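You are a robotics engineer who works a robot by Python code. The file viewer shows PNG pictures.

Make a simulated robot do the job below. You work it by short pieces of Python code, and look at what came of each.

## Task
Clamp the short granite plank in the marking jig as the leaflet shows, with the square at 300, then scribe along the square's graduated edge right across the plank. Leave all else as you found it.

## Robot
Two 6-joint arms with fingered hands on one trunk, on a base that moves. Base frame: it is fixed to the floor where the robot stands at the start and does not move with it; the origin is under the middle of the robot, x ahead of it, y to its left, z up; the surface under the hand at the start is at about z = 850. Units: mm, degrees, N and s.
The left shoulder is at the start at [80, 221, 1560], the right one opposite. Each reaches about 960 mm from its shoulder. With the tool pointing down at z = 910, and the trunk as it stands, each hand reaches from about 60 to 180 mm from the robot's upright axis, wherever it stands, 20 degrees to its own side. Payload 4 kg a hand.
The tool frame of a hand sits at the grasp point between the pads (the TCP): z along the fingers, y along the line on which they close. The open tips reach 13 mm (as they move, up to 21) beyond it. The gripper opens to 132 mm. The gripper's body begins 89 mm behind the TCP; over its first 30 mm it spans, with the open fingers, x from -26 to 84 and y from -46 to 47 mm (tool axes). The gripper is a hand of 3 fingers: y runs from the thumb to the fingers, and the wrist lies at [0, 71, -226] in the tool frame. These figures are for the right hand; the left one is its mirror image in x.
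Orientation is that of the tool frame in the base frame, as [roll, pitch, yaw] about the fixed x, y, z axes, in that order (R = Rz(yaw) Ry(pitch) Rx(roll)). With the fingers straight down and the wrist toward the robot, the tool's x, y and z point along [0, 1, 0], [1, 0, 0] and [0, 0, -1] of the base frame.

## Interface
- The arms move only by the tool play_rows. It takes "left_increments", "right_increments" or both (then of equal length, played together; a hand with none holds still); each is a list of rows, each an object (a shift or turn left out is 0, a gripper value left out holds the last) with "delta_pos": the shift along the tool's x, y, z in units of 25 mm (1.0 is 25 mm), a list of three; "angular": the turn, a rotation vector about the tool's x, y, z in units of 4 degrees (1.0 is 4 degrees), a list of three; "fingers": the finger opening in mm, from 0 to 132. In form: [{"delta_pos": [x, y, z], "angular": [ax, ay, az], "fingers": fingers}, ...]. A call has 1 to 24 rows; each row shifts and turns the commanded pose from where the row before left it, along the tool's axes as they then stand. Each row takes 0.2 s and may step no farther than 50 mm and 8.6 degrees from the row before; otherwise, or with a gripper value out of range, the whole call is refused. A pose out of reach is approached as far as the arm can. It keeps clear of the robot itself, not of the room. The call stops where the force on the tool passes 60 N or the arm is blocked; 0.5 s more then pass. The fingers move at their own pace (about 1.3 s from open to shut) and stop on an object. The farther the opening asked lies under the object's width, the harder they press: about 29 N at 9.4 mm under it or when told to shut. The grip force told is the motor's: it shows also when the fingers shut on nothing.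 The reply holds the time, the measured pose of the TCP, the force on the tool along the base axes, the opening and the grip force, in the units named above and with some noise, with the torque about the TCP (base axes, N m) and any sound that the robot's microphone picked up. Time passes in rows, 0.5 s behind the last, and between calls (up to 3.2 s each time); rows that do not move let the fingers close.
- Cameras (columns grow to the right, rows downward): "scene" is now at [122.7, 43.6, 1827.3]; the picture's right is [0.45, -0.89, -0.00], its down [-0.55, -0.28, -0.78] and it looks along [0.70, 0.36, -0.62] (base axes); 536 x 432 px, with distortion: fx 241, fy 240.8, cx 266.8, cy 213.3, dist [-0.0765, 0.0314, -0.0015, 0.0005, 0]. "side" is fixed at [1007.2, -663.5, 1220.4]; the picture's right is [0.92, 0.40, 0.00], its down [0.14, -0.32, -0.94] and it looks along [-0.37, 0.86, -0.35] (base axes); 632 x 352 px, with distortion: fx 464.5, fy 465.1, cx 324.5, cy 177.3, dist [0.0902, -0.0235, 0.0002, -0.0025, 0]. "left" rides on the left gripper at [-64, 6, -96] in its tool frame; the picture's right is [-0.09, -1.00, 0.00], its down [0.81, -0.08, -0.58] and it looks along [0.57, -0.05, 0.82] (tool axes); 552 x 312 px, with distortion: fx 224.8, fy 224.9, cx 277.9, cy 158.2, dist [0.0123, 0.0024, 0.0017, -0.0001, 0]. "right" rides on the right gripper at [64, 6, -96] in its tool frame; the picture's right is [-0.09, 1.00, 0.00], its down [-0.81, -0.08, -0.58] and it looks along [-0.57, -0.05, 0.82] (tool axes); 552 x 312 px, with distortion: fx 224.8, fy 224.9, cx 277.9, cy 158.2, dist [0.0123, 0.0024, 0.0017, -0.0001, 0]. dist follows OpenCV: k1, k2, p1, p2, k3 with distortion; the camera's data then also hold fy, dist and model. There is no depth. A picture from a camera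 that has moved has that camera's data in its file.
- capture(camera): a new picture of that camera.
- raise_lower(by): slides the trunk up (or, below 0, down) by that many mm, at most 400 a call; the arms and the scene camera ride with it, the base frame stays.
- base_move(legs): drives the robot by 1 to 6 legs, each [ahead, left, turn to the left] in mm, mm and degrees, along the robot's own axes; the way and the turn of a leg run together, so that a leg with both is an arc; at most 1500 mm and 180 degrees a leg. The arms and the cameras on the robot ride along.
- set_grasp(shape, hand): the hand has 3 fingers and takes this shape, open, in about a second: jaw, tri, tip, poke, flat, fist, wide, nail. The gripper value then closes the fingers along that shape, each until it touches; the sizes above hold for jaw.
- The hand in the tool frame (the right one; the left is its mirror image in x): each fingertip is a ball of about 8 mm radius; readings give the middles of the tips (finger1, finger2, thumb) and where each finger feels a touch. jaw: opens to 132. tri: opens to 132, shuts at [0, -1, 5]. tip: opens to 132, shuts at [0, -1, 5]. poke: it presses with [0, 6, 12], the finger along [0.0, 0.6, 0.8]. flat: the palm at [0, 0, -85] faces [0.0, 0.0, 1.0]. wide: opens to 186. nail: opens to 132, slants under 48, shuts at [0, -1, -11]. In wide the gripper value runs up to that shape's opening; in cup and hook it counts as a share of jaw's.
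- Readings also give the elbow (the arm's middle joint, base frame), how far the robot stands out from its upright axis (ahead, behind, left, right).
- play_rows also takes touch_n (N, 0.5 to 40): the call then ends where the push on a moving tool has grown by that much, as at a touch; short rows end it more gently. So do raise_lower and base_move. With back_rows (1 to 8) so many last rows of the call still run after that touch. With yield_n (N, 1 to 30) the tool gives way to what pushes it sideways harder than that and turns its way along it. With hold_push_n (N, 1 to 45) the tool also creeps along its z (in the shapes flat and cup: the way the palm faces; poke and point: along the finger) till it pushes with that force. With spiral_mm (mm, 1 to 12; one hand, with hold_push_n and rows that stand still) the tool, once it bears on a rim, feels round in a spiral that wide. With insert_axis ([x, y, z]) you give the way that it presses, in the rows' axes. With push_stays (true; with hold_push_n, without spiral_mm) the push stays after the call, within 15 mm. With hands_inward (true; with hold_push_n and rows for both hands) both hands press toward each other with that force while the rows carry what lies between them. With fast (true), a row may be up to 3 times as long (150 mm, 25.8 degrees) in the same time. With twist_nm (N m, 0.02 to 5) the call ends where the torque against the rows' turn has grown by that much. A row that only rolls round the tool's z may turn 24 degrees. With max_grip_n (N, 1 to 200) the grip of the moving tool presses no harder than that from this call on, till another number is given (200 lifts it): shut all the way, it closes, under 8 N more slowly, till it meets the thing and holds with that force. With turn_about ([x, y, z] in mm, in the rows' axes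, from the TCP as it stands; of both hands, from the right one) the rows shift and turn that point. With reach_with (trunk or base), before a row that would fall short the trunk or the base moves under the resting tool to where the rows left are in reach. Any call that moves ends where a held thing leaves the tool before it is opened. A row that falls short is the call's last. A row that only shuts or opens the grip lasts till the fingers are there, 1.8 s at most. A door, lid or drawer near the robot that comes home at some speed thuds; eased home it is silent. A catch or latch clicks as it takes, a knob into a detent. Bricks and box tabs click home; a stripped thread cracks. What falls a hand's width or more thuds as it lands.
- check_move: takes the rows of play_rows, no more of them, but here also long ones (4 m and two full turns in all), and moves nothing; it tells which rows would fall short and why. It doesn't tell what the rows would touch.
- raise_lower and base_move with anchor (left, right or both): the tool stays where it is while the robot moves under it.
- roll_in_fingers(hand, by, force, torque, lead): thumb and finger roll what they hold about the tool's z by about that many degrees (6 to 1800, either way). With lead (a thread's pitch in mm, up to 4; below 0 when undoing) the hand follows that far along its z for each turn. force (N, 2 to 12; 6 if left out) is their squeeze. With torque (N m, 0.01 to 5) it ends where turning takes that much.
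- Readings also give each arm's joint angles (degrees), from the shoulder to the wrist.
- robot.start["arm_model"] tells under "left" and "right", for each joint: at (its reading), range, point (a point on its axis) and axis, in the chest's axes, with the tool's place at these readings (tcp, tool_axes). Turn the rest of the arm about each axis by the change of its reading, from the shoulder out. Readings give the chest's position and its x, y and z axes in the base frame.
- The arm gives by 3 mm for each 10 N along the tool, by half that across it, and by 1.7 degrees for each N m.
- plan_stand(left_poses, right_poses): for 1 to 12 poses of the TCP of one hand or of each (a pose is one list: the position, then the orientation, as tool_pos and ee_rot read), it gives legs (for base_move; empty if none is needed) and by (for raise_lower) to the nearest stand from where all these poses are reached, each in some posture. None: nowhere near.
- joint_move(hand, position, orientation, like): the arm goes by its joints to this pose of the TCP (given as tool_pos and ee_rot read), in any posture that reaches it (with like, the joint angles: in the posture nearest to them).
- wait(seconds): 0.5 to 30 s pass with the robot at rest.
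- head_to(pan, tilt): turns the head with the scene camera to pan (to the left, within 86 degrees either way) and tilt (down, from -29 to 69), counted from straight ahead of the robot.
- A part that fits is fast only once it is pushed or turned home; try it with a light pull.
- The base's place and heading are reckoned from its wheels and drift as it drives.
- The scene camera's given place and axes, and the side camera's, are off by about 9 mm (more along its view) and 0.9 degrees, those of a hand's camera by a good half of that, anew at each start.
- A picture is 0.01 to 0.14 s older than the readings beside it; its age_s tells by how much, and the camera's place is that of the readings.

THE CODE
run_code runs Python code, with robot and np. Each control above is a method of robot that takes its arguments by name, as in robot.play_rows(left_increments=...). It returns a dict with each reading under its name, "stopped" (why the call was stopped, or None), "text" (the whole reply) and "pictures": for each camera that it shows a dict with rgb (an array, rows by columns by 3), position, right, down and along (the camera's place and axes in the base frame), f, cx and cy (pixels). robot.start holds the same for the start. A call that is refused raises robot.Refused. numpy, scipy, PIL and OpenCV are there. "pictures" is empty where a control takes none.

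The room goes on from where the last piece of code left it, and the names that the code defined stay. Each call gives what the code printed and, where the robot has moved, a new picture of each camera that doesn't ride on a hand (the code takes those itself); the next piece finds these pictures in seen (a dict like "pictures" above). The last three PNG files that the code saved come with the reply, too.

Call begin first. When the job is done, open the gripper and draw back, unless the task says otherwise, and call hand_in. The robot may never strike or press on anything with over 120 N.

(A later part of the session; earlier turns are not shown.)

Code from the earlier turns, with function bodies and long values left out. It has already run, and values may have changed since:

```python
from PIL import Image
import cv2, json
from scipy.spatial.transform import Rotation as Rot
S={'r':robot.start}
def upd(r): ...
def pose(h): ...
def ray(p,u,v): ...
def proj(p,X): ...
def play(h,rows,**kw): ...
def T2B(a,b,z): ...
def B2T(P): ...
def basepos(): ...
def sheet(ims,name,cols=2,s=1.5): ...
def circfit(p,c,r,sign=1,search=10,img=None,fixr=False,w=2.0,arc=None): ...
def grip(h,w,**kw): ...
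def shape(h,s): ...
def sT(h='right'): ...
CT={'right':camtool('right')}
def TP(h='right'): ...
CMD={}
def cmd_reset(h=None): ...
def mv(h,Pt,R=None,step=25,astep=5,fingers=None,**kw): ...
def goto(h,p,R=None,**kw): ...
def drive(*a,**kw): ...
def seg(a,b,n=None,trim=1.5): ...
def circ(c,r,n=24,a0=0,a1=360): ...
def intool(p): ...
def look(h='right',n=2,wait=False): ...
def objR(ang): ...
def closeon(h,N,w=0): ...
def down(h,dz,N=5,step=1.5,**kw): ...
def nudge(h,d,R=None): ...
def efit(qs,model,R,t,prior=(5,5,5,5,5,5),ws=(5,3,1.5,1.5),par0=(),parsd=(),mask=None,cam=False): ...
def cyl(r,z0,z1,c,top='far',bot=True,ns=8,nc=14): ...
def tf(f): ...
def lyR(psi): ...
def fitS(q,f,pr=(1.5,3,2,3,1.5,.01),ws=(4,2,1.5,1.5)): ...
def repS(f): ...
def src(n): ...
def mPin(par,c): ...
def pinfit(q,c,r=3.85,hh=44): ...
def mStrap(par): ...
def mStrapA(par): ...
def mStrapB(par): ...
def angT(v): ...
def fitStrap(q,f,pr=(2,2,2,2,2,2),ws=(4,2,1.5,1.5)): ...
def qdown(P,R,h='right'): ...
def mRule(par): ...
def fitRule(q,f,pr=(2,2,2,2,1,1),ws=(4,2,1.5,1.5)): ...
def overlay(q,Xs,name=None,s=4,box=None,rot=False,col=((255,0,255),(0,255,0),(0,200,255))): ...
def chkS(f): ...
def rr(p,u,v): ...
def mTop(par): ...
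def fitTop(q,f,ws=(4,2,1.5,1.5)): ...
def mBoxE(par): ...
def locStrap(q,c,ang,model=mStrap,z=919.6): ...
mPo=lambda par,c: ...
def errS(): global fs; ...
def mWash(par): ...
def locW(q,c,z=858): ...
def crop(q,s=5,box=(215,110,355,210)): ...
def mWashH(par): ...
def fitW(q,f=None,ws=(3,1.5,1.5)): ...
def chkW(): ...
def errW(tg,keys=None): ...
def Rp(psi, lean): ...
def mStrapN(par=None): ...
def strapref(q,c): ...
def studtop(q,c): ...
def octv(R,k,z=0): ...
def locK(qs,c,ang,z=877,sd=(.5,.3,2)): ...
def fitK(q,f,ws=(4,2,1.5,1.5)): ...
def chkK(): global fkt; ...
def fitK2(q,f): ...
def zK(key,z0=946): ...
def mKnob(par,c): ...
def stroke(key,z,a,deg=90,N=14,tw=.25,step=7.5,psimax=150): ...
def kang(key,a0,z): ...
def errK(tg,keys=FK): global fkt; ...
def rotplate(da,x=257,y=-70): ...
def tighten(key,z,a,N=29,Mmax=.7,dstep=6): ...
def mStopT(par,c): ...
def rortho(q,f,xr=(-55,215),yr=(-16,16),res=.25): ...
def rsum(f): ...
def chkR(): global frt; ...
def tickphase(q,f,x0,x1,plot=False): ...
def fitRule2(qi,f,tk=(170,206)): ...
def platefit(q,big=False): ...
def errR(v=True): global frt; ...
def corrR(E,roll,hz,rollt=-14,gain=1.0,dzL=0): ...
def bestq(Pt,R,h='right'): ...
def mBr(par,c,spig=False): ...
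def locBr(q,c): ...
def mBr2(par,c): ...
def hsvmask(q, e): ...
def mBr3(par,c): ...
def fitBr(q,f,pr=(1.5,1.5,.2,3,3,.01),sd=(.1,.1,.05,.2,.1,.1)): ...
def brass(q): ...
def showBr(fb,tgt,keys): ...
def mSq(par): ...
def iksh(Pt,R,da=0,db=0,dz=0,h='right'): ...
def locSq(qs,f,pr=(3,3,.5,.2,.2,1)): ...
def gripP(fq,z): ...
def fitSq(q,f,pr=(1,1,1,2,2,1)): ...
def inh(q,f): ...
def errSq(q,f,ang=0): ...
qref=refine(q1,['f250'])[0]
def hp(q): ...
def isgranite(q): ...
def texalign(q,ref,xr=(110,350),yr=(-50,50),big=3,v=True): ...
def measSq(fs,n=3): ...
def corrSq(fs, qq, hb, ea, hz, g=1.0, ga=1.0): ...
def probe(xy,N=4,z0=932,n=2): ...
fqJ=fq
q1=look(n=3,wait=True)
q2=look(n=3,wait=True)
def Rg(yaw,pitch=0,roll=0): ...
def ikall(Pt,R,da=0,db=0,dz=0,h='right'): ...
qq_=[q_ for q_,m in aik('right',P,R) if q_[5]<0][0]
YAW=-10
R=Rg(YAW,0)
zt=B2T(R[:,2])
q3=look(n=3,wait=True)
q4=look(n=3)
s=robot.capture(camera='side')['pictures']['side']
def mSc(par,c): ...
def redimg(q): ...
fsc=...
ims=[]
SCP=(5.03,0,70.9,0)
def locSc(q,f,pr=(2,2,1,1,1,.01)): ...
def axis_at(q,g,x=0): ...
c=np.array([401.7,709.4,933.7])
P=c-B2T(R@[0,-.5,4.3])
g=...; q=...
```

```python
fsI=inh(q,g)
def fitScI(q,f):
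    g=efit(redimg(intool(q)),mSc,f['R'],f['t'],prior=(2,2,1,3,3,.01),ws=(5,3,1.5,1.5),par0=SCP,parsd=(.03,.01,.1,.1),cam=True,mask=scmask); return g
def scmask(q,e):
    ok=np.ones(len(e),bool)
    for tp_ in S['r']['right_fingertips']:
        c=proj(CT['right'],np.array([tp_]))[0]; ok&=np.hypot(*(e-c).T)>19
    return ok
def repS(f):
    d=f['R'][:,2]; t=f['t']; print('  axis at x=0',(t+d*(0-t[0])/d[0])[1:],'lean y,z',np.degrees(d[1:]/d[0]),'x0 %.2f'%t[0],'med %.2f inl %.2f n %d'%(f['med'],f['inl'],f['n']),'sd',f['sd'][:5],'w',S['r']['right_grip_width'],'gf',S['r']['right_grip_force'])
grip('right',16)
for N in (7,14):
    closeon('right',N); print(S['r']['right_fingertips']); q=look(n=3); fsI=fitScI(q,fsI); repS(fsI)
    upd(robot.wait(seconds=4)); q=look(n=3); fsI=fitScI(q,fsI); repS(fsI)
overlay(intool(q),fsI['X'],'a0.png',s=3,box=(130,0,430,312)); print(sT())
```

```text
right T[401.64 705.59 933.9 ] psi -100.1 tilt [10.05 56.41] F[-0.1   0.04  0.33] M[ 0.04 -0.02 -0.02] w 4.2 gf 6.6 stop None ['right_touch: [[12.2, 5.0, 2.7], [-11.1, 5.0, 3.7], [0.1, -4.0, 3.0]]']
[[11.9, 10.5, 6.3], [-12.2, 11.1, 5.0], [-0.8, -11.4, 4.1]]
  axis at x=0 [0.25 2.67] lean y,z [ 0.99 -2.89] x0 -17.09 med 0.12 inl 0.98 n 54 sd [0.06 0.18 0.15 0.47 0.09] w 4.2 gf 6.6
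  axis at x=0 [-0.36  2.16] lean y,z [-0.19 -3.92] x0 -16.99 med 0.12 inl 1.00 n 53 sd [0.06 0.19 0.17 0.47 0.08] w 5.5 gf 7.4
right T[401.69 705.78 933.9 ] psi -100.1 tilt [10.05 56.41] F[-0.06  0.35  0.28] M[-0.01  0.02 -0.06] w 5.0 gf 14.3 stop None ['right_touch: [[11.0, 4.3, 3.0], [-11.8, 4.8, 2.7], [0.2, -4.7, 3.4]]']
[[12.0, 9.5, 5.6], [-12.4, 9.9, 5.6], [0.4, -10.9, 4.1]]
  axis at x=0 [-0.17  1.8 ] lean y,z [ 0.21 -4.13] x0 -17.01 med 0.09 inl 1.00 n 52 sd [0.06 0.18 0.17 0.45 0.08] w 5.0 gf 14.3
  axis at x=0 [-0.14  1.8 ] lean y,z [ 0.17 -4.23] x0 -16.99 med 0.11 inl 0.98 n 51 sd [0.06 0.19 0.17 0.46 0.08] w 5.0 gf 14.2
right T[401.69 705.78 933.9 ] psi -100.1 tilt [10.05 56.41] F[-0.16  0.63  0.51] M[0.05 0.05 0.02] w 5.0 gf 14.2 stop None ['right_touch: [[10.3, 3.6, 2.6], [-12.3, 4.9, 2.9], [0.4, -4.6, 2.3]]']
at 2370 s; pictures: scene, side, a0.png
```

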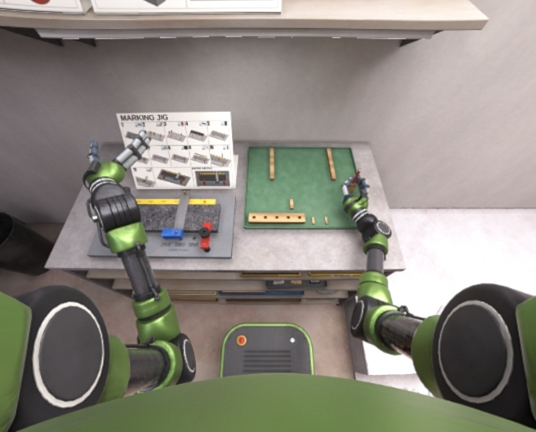

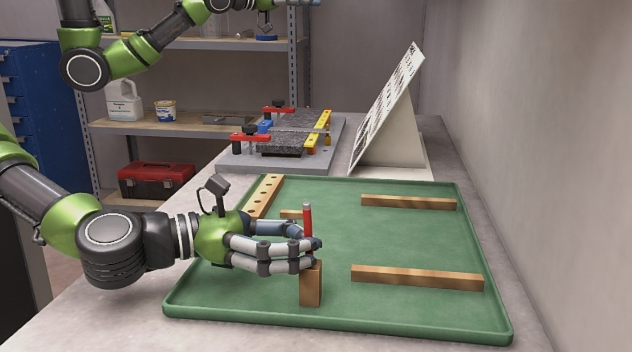

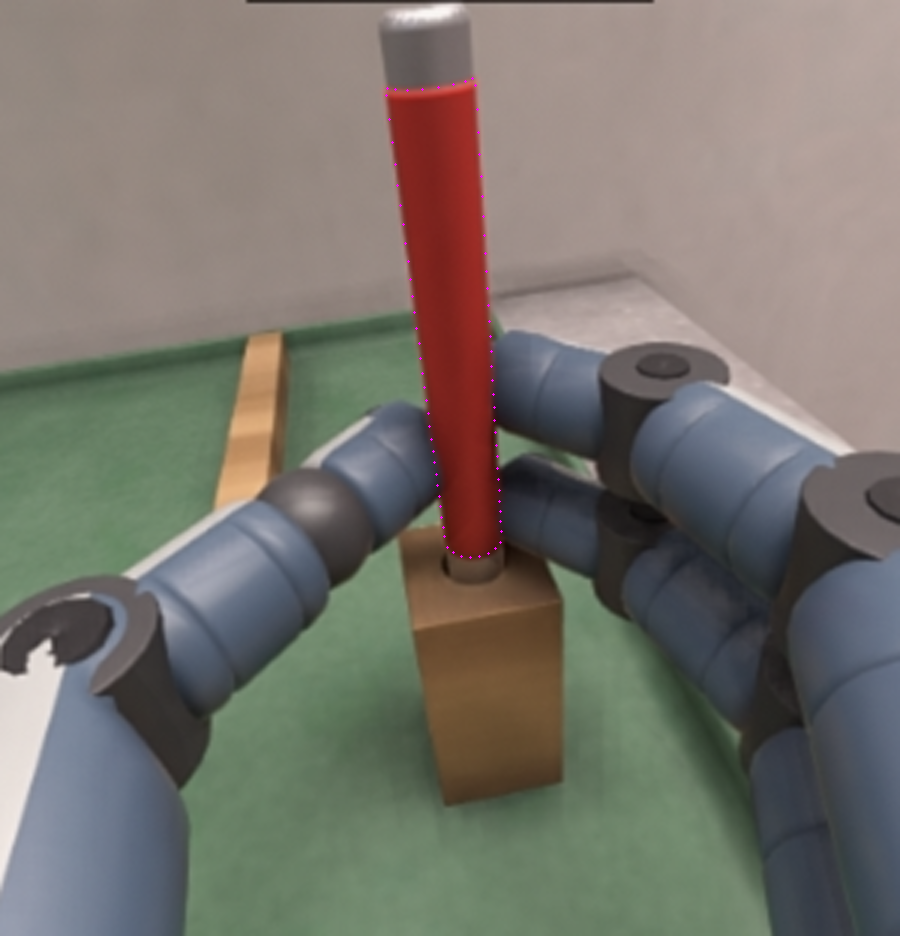

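```python
nudge('right',zt*1.2); r=down('right',-12,N=4,step=1.5); print(sT())
for i in range(5):
    q=look(n=3); fsI=fitScI(q,fsI); print(S['r']['time_s'],B2T(S['r']['right_force']),end=''); repS(fsI); upd(robot.wait(seconds=4))
overlay(intool(q),fsI['X'],'a0.png',s=3,box=(130,0,430,312)); print(sT()); print(S['r']['right_fingertips'])
```

```text
right T[401.54 704.57 944.2 ] psi -100.1 tilt [10.05 56.41] F[-0.96  1.33 -1.  ] M[-0.03 -0.02  0.01] w 4.5 gf 14.2 stop None ['right_touch: [[11.1, 5.2, 3.1], [-11.8, 5.0, 3.2], [0.3, -4.6, 3.4]]']
2372.8 [-0.96  1.33 -1.  ]  axis at x=0 [-0.05  1.75] lean y,z [ 0.47 -3.47] x0 -17.09 med 0.10 inl 1.00 n 51 sd [0.06 0.18 0.16 0.46 0.08] w 4.5 gf 14.2
2376.8 [0.13 0.8  0.4 ]  axis at x=0 [-0.07  1.85] lean y,z [ 0.67 -3.12] x0 -17.14 med 0.03 inl 1.00 n 52 sd [0.06 0.18 0.16 0.46 0.08] w 4.5 gf 13.8
2380.8 [-0.59  0.49 -0.2 ]  axis at x=0 [-0.07  1.79] lean y,z [ 0.68 -3.26] x0 -17.11 med 0.01 inl 1.00 n 52 sd [0.06 0.18 0.16 0.46 0.08] w 4.5 gf 14.1
2384.8 [ 0.14  0.48 -0.8 ]  axis at x=0 [-0.09  1.82] lean y,z [ 0.69 -3.23] x0 -17.13 med 0.10 inl 1.00 n 52 sd [0.06 0.18 0.16 0.47 0.09] w 4.5 gf 14.0
2388.8 [ 0.67 -0.2  -0.1 ]  axis at x=0 [-0.09  1.74] lean y,z [ 0.63 -3.35] x0 -17.10 med 0.05 inl 1.00 n 52 sd [0.06 0.18 0.16 0.45 0.08] w 4.5 gf 14.1
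right T[401.67 704.64 944.4 ] psi -100.1 tilt [10.05 56.41] F[-0.28  0.3  -0.46] M[ 0.03  0.04 -0.03] w 4.5 gf 13.8 stop None ['right_touch: [[12.1, 4.9, 2.2], [-12.2, 4.6, 2.7], [0.6, -4.8, 2.5]]']
[[12.0, 9.5, 5.6], [-12.4, 9.9, 5.6], [0.4, -10.9, 4.1]]
at 2393 s; pictures: scene, side, a0.png
```

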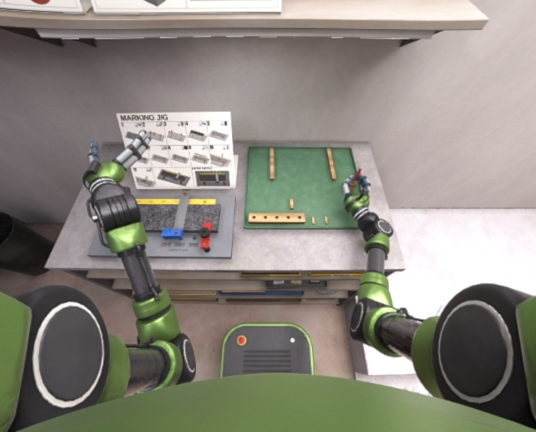

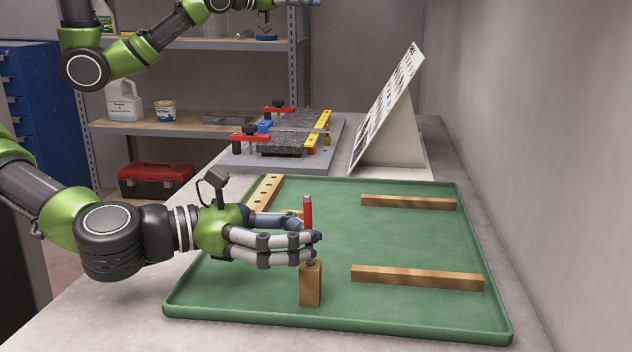

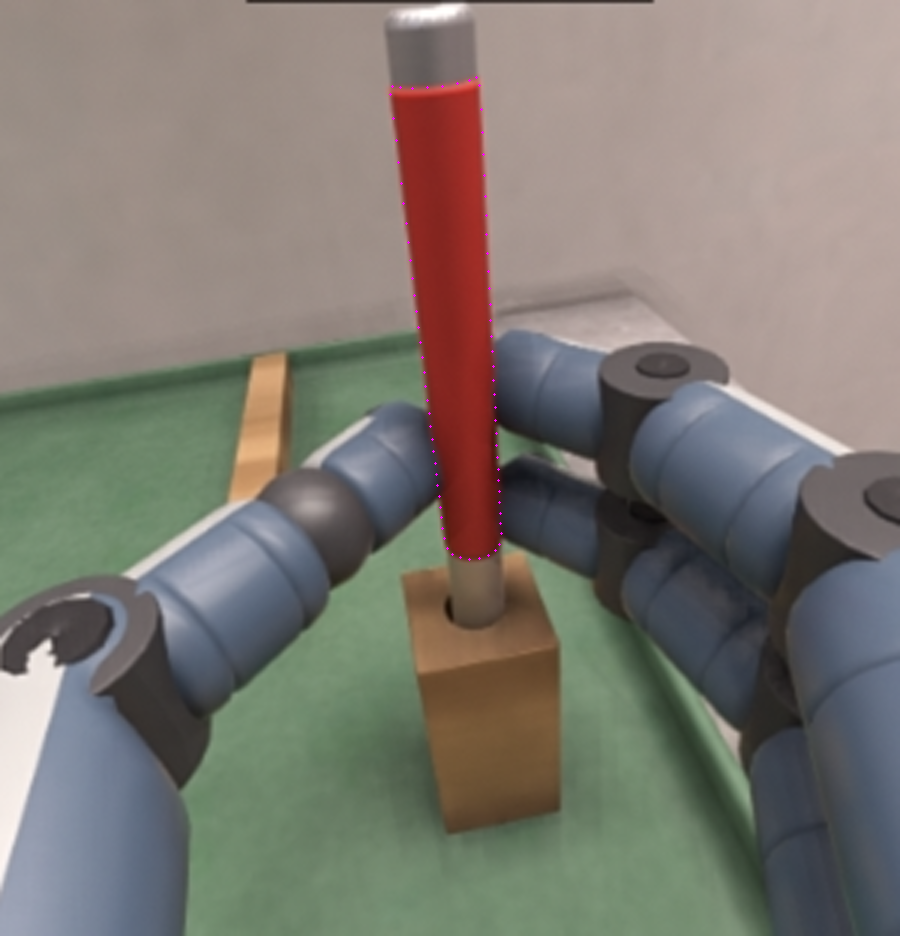

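```python
r=down('right',13,N=3,step=1.5); print(sT())
grip('right',24); grip('right',24); down('right',-.7,N=0)
for i in range(5):
    q=look(n=3,wait=True); g=locSc(q,fsc); it,an,x0=axis_at(q,g); print(tf(g),g['med'],g['inl'],it,an,x0)
    d=it-np.array([0,-.2,6.6]); d[0]=x0+17.2
    if np.abs(d[1:]).max()<.6 and abs(d[0])<1.2: break
    nudge('right',B2T(q['tR']@d)*.7)
fsI=inh(q,g); grip('right',15)
for N in (6,12,18):
    closeon('right',N); q=look(n=3); fsI=fitScI(q,fsI); repS(fsI)
print(S['r']['right_fingertips'])
overlay(intool(q),fsI['X'],'a0.png',s=3,box=(130,0,430,312))
```

```text
right T[401.73 706.6  934.3 ] psi -100.0 tilt [ 9.95 56.43] F[0.69 1.26 0.8 ] M[0.   0.   0.02] w 4.5 gf 14.2 stop None ['right_touch: [[12.3, 5.2, 2.9], [-12.1, 5.0, 2.5], [0.0, -5.4, 2.7]]']
[402.33 709.04 916.52] 0.11669214488330823 1.0 [ 0.   -0.57  2.73] [-0.04 -1.2 ] -17.58526408026217
[401.25 709.51 915.84] 0.12093170394820102 0.9868421052631579 [ 0.   -0.21  5.89] [-0.05 -1.28] -17.55971611565923
[401.94 708.23 915.68] 0.11584317862972829 0.9736842105263158 [0.   0.7  6.03] [-0.04 -1.37] -16.74321173902949
[401.94 708.27 915.72] 0.11764034779012665 0.9605263157894737 [0.   0.69 6.07] [-0.03 -1.35] -16.7544761275945
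[402.18 709.04 916.21] 0.11462479099796369 1.0 [ 0.   -0.4   6.02] [-0.04 -1.25] -17.90916527269301
right T[401.7  702.64 933.8 ] psi -100.0 tilt [ 9.95 56.43] F[-0.25 -0.23 -0.34] M[-0.01 -0.01 -0.01] w 5.8 gf 6.3 stop None ['right_touch: [[11.5, 4.8, 5.5], [-10.9, 5.6, 5.0], [-0.1, -3.7, 4.5]]']
  axis at x=0 [0.26 5.04] lean y,z [ 0.79 -1.97] x0 -17.71 med 0.10 inl 0.98 n 54 sd [0.06 0.19 0.15 0.5  0.09] w 5.8 gf 6.3
right T[401.73 702.74 933.8 ] psi -100.0 tilt [ 9.95 56.43] F[-0.15  0.01 -0.09] M[ 0.02 -0.01  0.03] w 4.9 gf 11.6 stop None ['right_touch: [[12.0, 5.5, 4.7], [-11.2, 4.8, 5.4], [-0.1, -5.3, 4.4]]']
  axis at x=0 [0.22 4.94] lean y,z [ 0.78 -2.02] x0 -17.71 med 0.09 inl 0.96 n 55 sd [0.06 0.18 0.15 0.49 0.09] w 4.9 gf 11.6
right T[401.73 702.74 933.8 ] psi -100.0 tilt [ 9.95 56.43] F[-0.33  0.39 -0.15] M[-0.    0.02  0.01] w 5.0 gf 18.5 stop None ['right_touch: [[12.2, 4.6, 6.1], [-10.9, 4.6, 4.7], [0.0, -3.7, 3.9]]']
  axis at x=0 [0.41 4.81] lean y,z [ 0.81 -2.1 ] x0 -17.71 med 0.02 inl 1.00 n 53 sd [0.06 0.18 0.15 0.48 0.09] w 5.0 gf 18.5
[[11.8, 11.0, 5.0], [-11.2, 10.7, 5.6], [-0.2, -10.1, 4.4]]
at 2408 s; pictures: scene, side, a0.png
```

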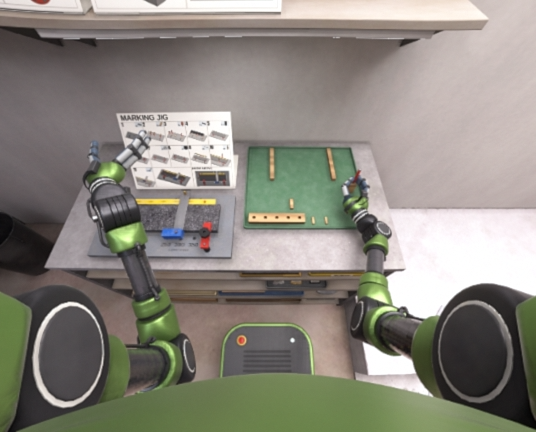

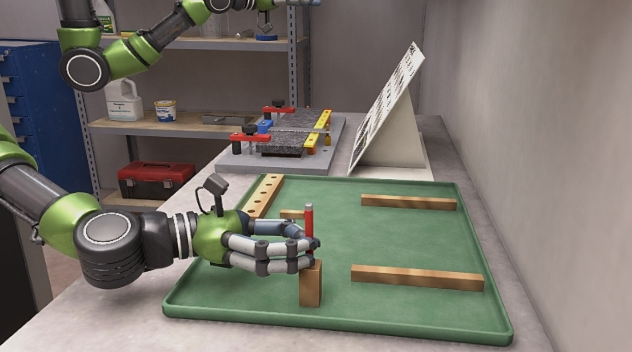

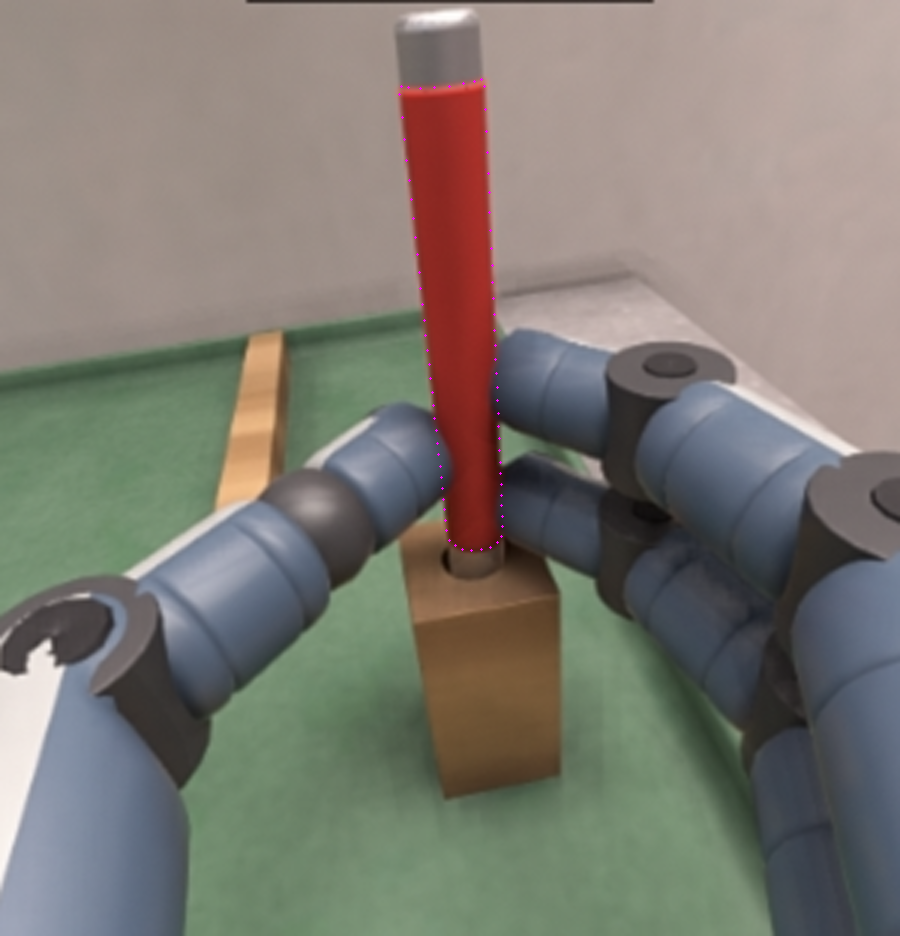

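```python
r=down('right',4,N=8,step=.7); upd(robot.wait(seconds=1)); print(sT()); q=look(n=3); fsI=fitScI(q,fsI); repS(fsI)
r=down('right',-30,N=5,step=2); print(sT()); q=look(n=3,wait=True); fsI=fitScI(q,fsI); repS(fsI)
if not r['stopped']:
    r=down('right',-38,N=4,step=2.5); print(sT()); q=look(n=3,wait=True); fsI=fitScI(q,fsI); repS(fsI)
overlay(intool(q),fsI['X'],'a0.png',s=3,box=(130,0,430,312)); print(sT())
s=robot.capture(camera='side')['pictures']['side']; sOut=s
Image.fromarray(s['rgb'][140:290,260:360]).resize((700,1050),Image.LANCZOS).save('a1.png')
```

```text
right T[401.84 702.4  933.5 ] psi -99.9 tilt [ 9.85 56.44] F[-1.11  1.1   2.76] M[ 0.02 -0.01  0.  ] w 5.2 gf 18.5 stop None ['right_touch: [[12.2, 5.5, 5.0], [-10.7, 4.9, 5.0], [0.5, -5.3, 4.7]]']
  axis at x=0 [0.21 4.88] lean y,z [ 1.21 -2.66] x0 -17.48 med 0.10 inl 1.00 n 52 sd [0.06 0.19 0.16 0.49 0.09] w 5.2 gf 18.5
right T[401.06 701.17 961.4 ] psi -100.1 tilt [10.05 56.41] F[ 0.04 -0.22 -0.3 ] M[ 0.04 -0.   -0.01] w 5.5 gf 17.6 stop None ['right_touch: [[11.7, 5.0, 5.3], [-11.0, 4.8, 5.0], [0.0, -4.2, 3.9]]']
  axis at x=0 [-0.04  4.76] lean y,z [ 1.03 -1.68] x0 -17.75 med 0.10 inl 1.00 n 54 sd [0.06 0.18 0.15 0.5  0.09] w 5.5 gf 18.0
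right T[ 402.94  702.59 1000.8 ] psi -100.1 tilt [10.05 56.41] F[-0.24 -0.45 -0.8 ] M[-0.   -0.01 -0.02] w 5.5 gf 17.9 stop None ['right_touch: [[12.5, 5.5, 5.2], [-10.6, 5.2, 5.3], [-0.7, -5.3, 3.3]]']
  axis at x=0 [-0.05  4.82] lean y,z [ 1.03 -1.73] x0 -17.77 med 0.09 inl 0.98 n 54 sd [0.06 0.18 0.15 0.5  0.09] w 5.5 gf 17.8
right T[ 402.94  702.59 1000.9 ] psi -100.1 tilt [10.05 56.41] F[ 0.09  0.11 -0.56] M[ 0.04 -0.    0.01] w 5.5 gf 17.8 stop None ['right_touch: [[12.1, 4.7, 4.6], [-11.2, 4.9, 4.5], [0.1, -5.4, 4.5]]']
at 2419 s; pictures: scene, side, a0.png, a1.png
```

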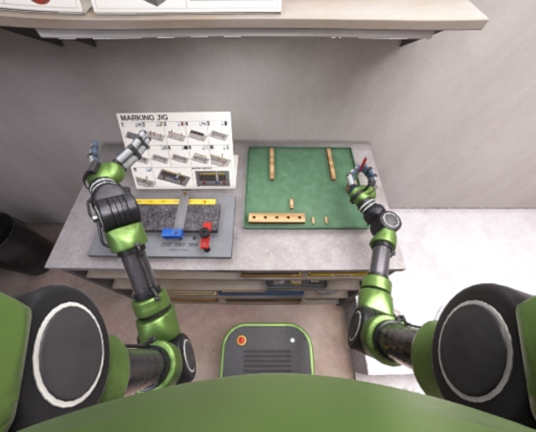

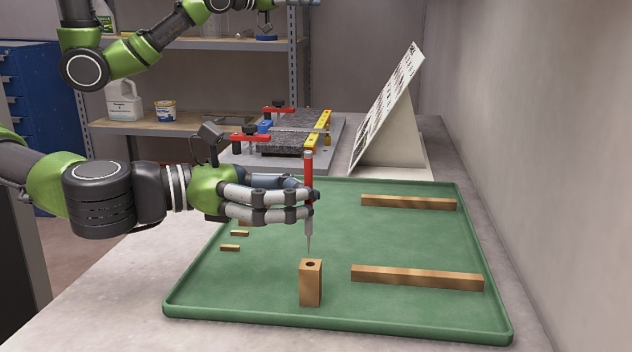

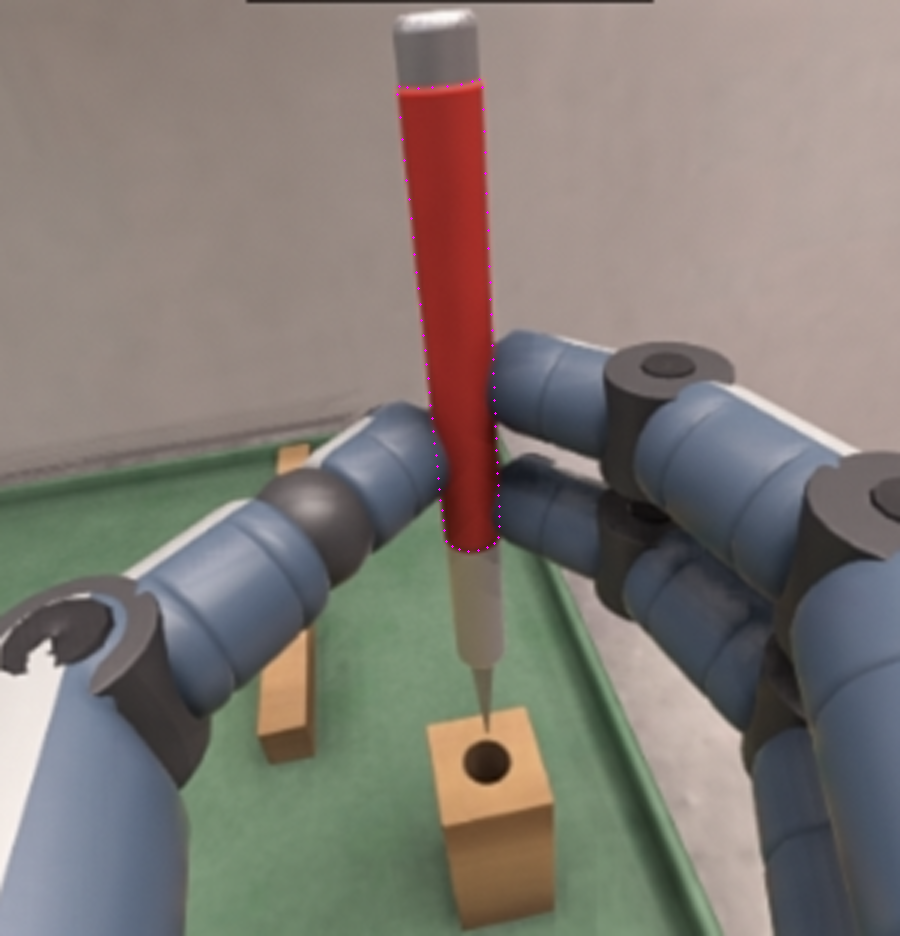

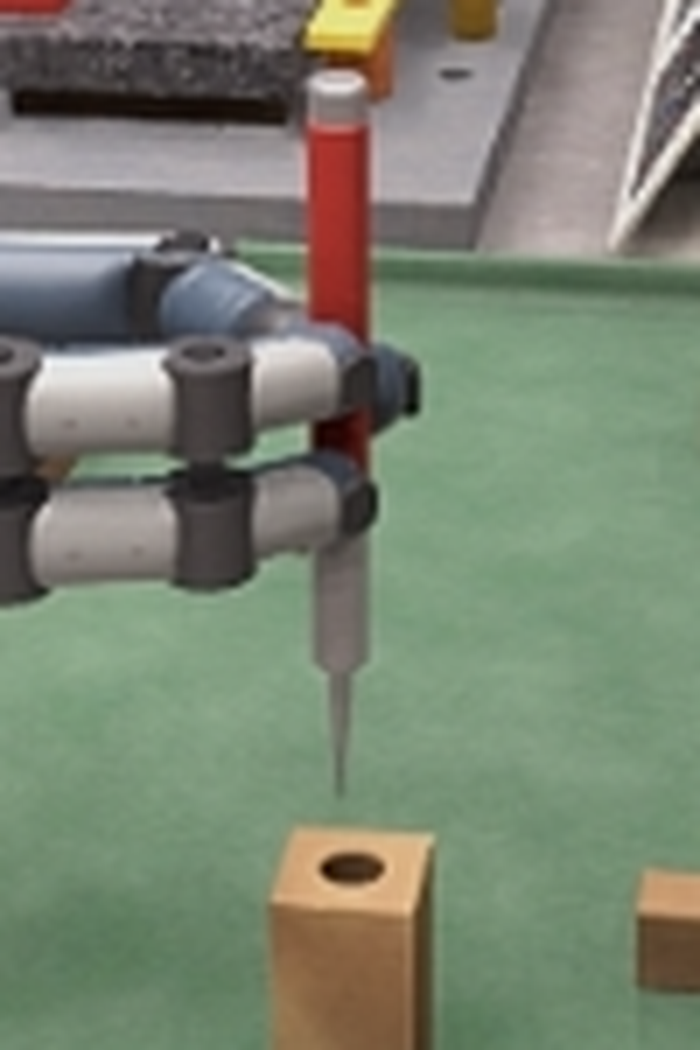

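```python
def mSc2(par,c):
    L1,L2,rn,rt=par
    E=mSc(SCP,c)+cyl(5.0,-L1+1,-2,c,None,False,ns=10)
    a=np.degrees(np.arctan2(c[1],c[0]))
    for s_ in (90,-90):
        u=np.array([np.cos(np.radians(a+s_)),np.sin(np.radians(a+s_)),0]); E.append(seg(u*rn+[0,0,-L1-7],u*(rt+(rn-rt)*.25)+[0,0,-L2+(L2-L1-7)*.25],10,.5))
    return E
qi=intool(q); o,w=ray(qi,487/3+130-.33,734/3-.33); d=fsI['R'][:,2]
s_=np.linalg.lstsq(np.c_[w,-d],fsI['t']-o,rcond=None)[0]; tipT=fsI['t']+d*s_[1]; print('tip along axis',s_[1],tipT,'miss',o+w*s_[0]-tipT)
o,w=ray(qi,482/3+130-.33,668/3-.33); print('shoulder',np.linalg.lstsq(np.c_[w,-d],fsI['t']+[0,0,-5]-o,rcond=None)[0])
# side picture: lengths along the rod
for nm,v in [('red top',128),('barrel end',668),('tip',800)]:
    o,w=ray(sOut,260+339/7-.43,140+v/7-.43); P0=q['tp']+q['tR']@fsI['t']; dd=q['tR']@d
    print(nm,np.linalg.lstsq(np.c_[w,-dd],P0-o,rcond=None)[0])
cf,r_,e_,stg=circfit(q,np.array([401.8,709,911.]),6,search=4); print('holder hole',cf,r_,e_,stg)
HOLD=dict(tcp=TP().copy(),R=pose('right')[1].copy(),base=basepos(),q=q)
crop_=cv2.resize(q['rgb'][200:290,260:325],None,fx=10,fy=10,interpolation=cv2.INTER_CUBIC); Image.fromarray(crop_).save('a0.png')
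down('right',-70,N=0,step=8); mv('right',(370,560,1080),step=12); print(sT())
p0=TP(); R0=pose('right')[1]; ax=R0.T@np.array([0,0,-1.])
r=play('right',[{'delta_pos':[0,0,0]}]*2,hold_push_n=2,insert_axis=[float(x) for x in ax]); cmd_reset('right'); print(TP()-p0,r['stopped']); print([l for l in r['text'].split('\n') if 'push' in l])
```

```text
tip along axis -63.956187103480886 [-81.69  -1.52   7.3 ] miss [-0.    0.11  0.  ]
shoulder [142.98 -32.73]
red top [549.3   69.94]
barrel end [588.79 -31.6 ]
tip [601.6  -58.32]
holder hole [401.52 707.83 911.  ] 5.679932150611625 0.0071128590455566965 91.98370361328125
right T[ 368.53  560.72 1079.2 ] psi -100.1 tilt [10.05 56.41] F[ 0.39 -0.43 -1.2 ] M[-0.04 -0.02 -0.03] w 4.9 gf 18.1 stop None ['right_touch: [[12.3, 4.4, 4.8], [-12.5, 4.9, 5.5], [-0.1, -4.4, 3.8]]']
[ 1.33 -0.08 -1.2 ] None
[]
at 2425 s; pictures: scene, side, a0.png
```

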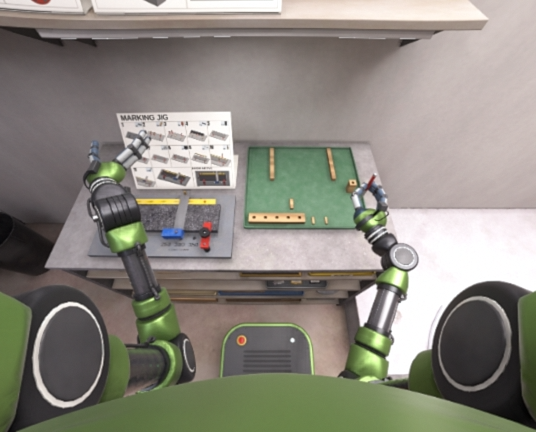

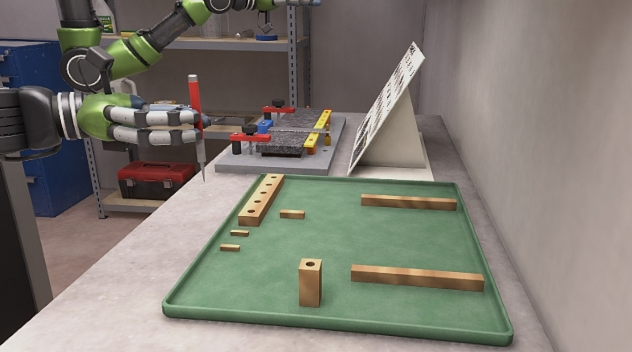

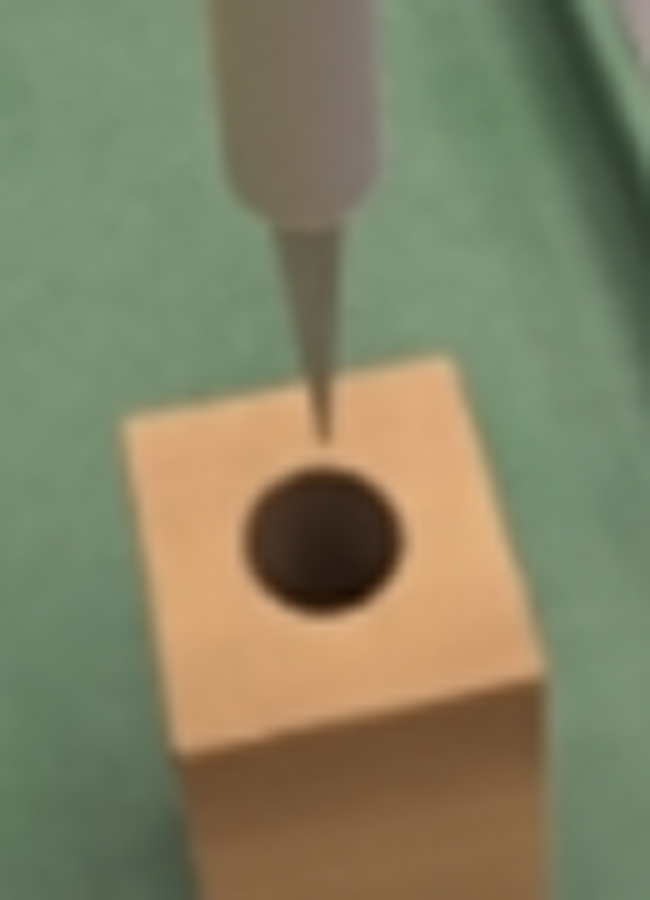

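```python
p0=TP(); R0=pose('right')[1]; ax=R0.T@np.array([0,0,-1.])
r=play('right',[{'delta_pos':[0,0,0]}]*7,hold_push_n=3,insert_axis=[float(x) for x in ax]); cmd_reset('right'); print(TP()-p0,r['stopped']); print(r['text'][:900])
q=look(n=3,wait=True); fsI=fitScI(q,fsI); repS(fsI)
```

```text
[-0.27  0.5  -6.6 ] None
time_s: 2427.3
left_tool_pos: [483.5, 492.2, 1224.8]
left_ee_rot: [87.6, -82.0, 109.8]
left_force: [-0.7, 0.0, -0.3]
left_mean force: [-0.2, -0.22, 0.02]
left_torque: [0.05, 0.02, -0.01]
left_grip_width: 130.8
left_grip_force: 0.1
left_shape: jaw
left_fingertips: [[-11.9, 74.5, 5.4], [11.6, 73.3, 5.4], [0.1, -75.1, 3.7]]
left_joint angles: [20.0, -6.5, 0.0, 132.4, -30.0, -45.0, -59.7]
left_elbow: [47.2, 177.4, 1065.8]
right_tool_pos: [643.0, -195.0, 1071.4]
right_ee_rot: [146.7, -89.8, 39.7]
right_force: [-0.5, 0.1, -0.9]
right_mean force: [-0.03, 0.11, -0.48]
right_torque: [-0.02, 0.01, -0.01]
right_grip_width: 5.1
right_grip_force: 17.8
right_shape: jaw
right_fingertips: [[12.7, 10.6, 4.3], [-12.0, 10.1, 4.5], [-0.1, -11.5, 3.6]]
right_touch: [[12.0, 5.3, 4.4], [-10.7, 4.8, 4.4], [-0.9, -4.9, 3.9]]
right_joint angles: [27.5, -19.7, 0.0, 115.3, 86.4, -57.7, 6.6]
right_elbow: [87.7, -224
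  axis at x=0 [-0.14  4.48] lean y,z [ 0.85 -2.25] x0 -18.95 med 0.12 inl 1.00 n 53 sd [0.06 0.2  0.16 0.49 0.09] w 5.1 gf 18.1
at 2428 s; pictures: scene, side
```

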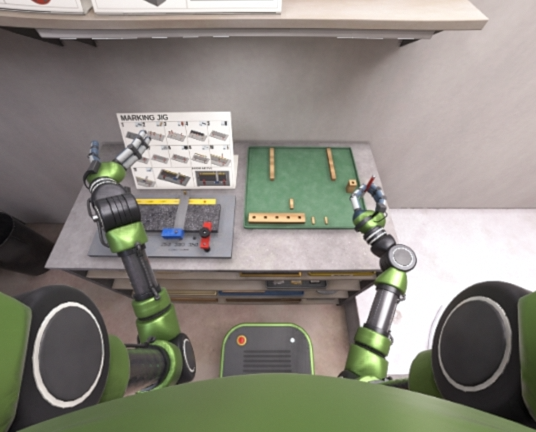

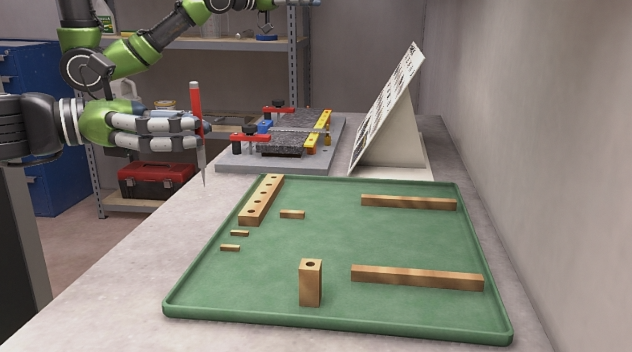

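```python
i1=overlay(intool(q),fsI['X'],s=3,box=(200,0,350,312))
for k in range(3):
    if k==0: upd(robot.wait(seconds=4))
    if k==1: down('right',-10,N=0,step=3)
    if k==2: mv('right',(340,560,1080),step=8)
    q=look(n=3,wait=True); fsI=fitScI(q,fsI); repS(fsI)
i2=overlay(intool(q),fsI['X'],s=3,box=(200,0,350,312)); i0=overlay(intool(HOLD['q']),fsI['X'],s=3,box=(200,0,350,312))
sheet([i0,i1,i2],'a0.png',3,1)
```

```text
axis at x=0 [-0.14  4.46] lean y,z [ 0.84 -2.17] x0 -18.98 med 0.11 inl 1.00 n 53 sd [0.06 0.19 0.16 0.49 0.09] w 5.1 gf 18.3
  axis at x=0 [-0.13  4.47] lean y,z [ 0.84 -2.29] x0 -18.95 med 0.10 inl 1.00 n 53 sd [0.06 0.19 0.17 0.49 0.09] w 5.1 gf 17.8
  axis at x=0 [-0.16  4.37] lean y,z [ 1.04 -2.56] x0 -19.99 med 0.11 inl 1.00 n 54 sd [0.06 0.2  0.18 0.49 0.09] w 5.1 gf 17.8
at 2436 s; pictures: scene, side, a0.png
```

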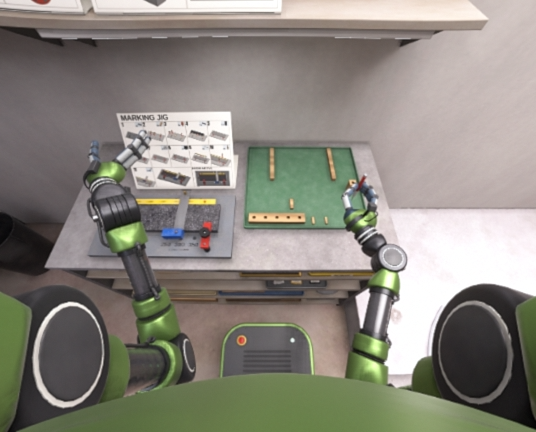

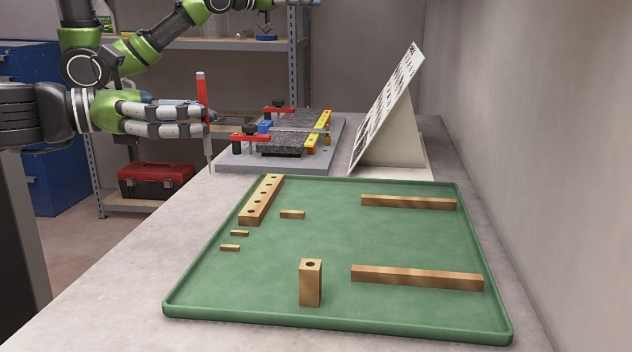

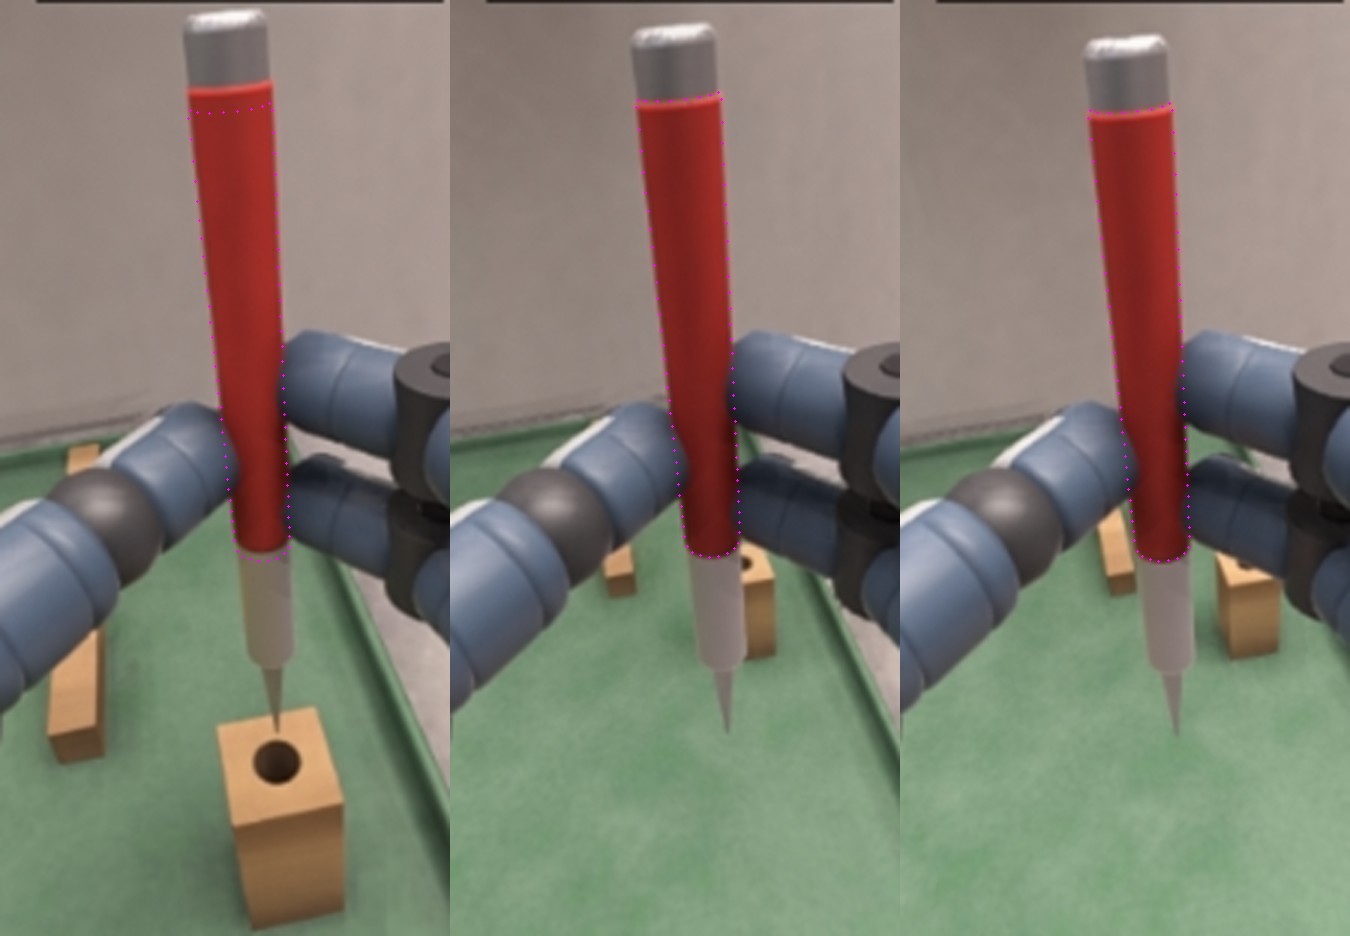

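```python
def smooth(h,Pt,R=None,vmax=6,amax=2,n=None,**kw):
    """eased straight move from the commanded pose"""
    P=T2B(*Pt); p0,R0=pose(h); c=CMD[h][0]
    if np.linalg.norm(c-p0)>4: c=p0
    R=R0 if R is None else R; rv=Rot.from_matrix(R0.T@R).as_rotvec()
    if np.linalg.norm(rv)<np.radians(.22): rv=rv*0
    n=n or int(np.clip(np.ceil(1.57*max(np.linalg.norm(P-c)/vmax,np.degrees(np.linalg.norm(rv))/amax)),3,24))
    s=(1-np.cos(np.pi*np.arange(n+1)/n))/2; rows=[]
    for i in range(n):
        Ri=R0@Rot.from_rotvec(rv*s[i]).as_matrix(); ds=s[i+1]-s[i]
        rows.append({'delta_pos':[float(x) for x in Ri.T@(P-c)*ds/25],'angular':[float(x) for x in np.degrees(rv)*ds/4]})
    r=play(h,rows,**kw)
    if r['stopped'] or 'hold_push_n' in kw or 'out of reach' in r['text']: cmd_reset(h)
    else: CMD[h]=[P,2]
    return r
for P in [(310,560,1080),(280,560,1080),(280,600,1080)]:
    smooth('right',P,vmax=4); q=look(n=3,wait=True); fsI=fitScI(q,fsI); repS(fsI)
print(S['r']['chest position'])
```

```text
  axis at x=0 [-0.17  4.5 ] lean y,z [ 1.17 -2.25] x0 -20.09 med 0.10 inl 1.00 n 54 sd [0.06 0.2  0.17 0.48 0.09] w 5.1 gf 17.9
  axis at x=0 [-0.16  4.51] lean y,z [ 1.18 -2.1 ] x0 -20.12 med 0.09 inl 0.98 n 53 sd [0.06 0.19 0.17 0.49 0.09] w 5.1 gf 17.4
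  axis at x=0 [-0.16  4.48] lean y,z [ 1.16 -2.09] x0 -20.12 med 0.12 inl 0.98 n 53 sd [0.06 0.2  0.17 0.49 0.09] w 5.1 gf 18.0
[39.2, -52.3, 1441.2]
at 2446 s; pictures: scene, side
```

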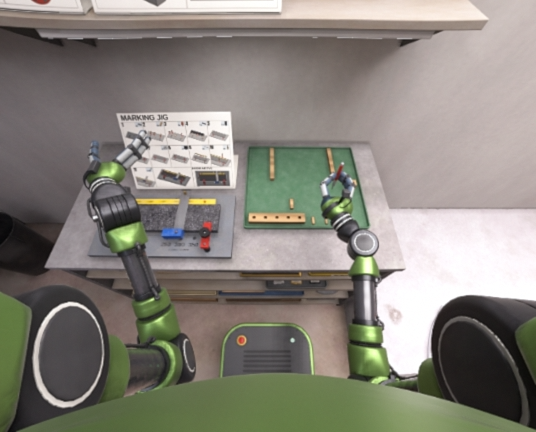

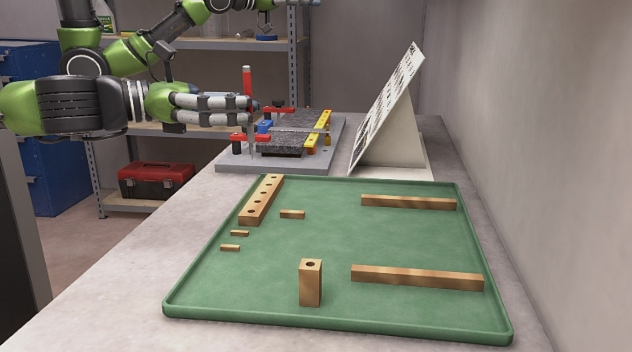

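```python
RS=Rg(-5,18,10)
smooth('right',(330,590,1075),RS,vmax=4,amax=1.6); q=look(n=3,wait=True); fsI=fitScI(q,fsI); repS(fsI); print(sT(),S['r']['right_joint angles'])
drive(-60,0,touch_n=15); q=look(n=3,wait=True); fsI=fitScI(q,fsI); repS(fsI); print(S['r']['time_s'])
```

```text
  axis at x=0 [-0.18  4.32] lean y,z [ 1.16 -2.45] x0 -20.02 med 0.12 inl 0.94 n 54 sd [0.06 0.19 0.18 0.5  0.09] w 5.1 gf 18.4
right T[ 330.57  590.32 1075.1 ] psi -98.2 tilt [ 4.86 54.34] F[ 0.   -0.39 -0.31] M[-0.03  0.02 -0.03] w 5.1 gf 18.4 stop None ['right_touch: [[11.3, 4.2, 5.2], [-11.1, 5.2, 5.2], [-0.1, -4.3, 3.4]]'] [20.2, -14.5, 0.0, 121.4, 70.6, -59.4, 43.6]
base [-64.3  -2.3  -0.2] None []
  axis at x=0 [-0.2   4.44] lean y,z [ 1.16 -2.26] x0 -20.09 med 0.10 inl 1.00 n 54 sd [0.06 0.19 0.18 0.49 0.09] w 5.1 gf 18.2
2454.3
at 2454 s; pictures: scene, side
```

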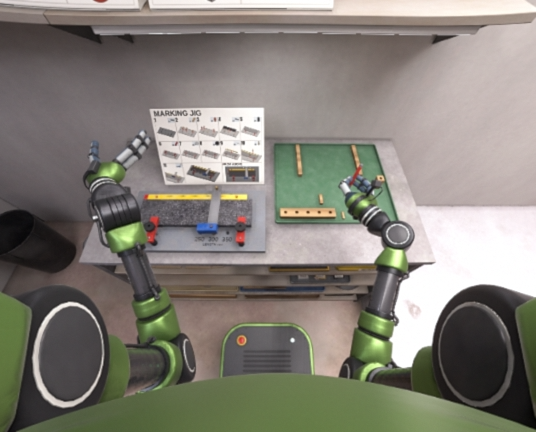

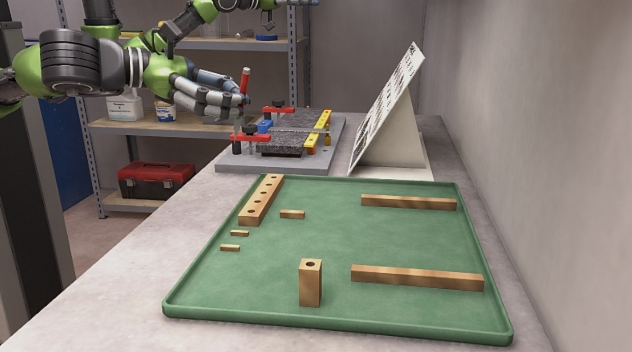

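```python
drive(-500,-45,touch_n=15); q=look(n=3,wait=True); fsI=fitScI(q,fsI); repS(fsI); print(sT())
smooth('right',(-225,545,1025),RS,vmax=5); q=look(n=3,wait=True); fsI=fitScI(q,fsI); repS(fsI); print(sT(),S['r']['right_joint angles'],B2T(S['r']['right_elbow']))
qq=texalign(q,qref,xr=(110,410),big=12)
E=np.vstack([e[0] for e in mSq(fqJ['par'])])@fqJ['R'].T+fqJ['t']
overlay(qq,[E],'a0.png',s=3,box=(0,0,552,312))
```

```text
base [-508.4  -39.2   -0.3] None []
  axis at x=0 [-0.11  5.72] lean y,z [1.37 0.32] x0 -20.70 med 0.13 inl 0.93 n 54 sd [0.07 0.18 0.16 0.56 0.11] w 5.5 gf 17.7
right T[-238.7  527.2 1073.6] psi -98.2 tilt [ 4.86 54.34] F[ 0.19 -0.18 -0.44] M[-0.02  0.02  0.  ] w 5.5 gf 17.7 stop None ['right_touch: [[11.3, 4.8, 4.5], [-11.1, 3.6, 3.6], [0.1, -5.2, 3.3]]']
  axis at x=0 [0.08 5.64] lean y,z [1.21 0.25] x0 -20.67 med 0.13 inl 0.89 n 54 sd [0.07 0.2  0.16 0.58 0.11] w 5.5 gf 17.6
right T[-225.09  546.74 1026.3 ] psi -98.2 tilt [ 4.86 54.34] F[-0.21 -0.11 -0.73] M[ 0.02  0.   -0.03] w 5.5 gf 17.6 stop None ['right_touch: [[11.3, 4.7, 4.6], [-11.0, 4.4, 4.3], [-0.8, -5.3, 3.5]]'] [21.5, -11.9, 0.0, 111.0, 75.6, -58.3, 34.5] [-300.75    1.17 1065.4 ]
  tex [ 1.79 -3.83 -0.03  0.01 -0.05  0.12] n 4043 ncc 0.83
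at 2468 s; pictures: scene, side, a0.png
```

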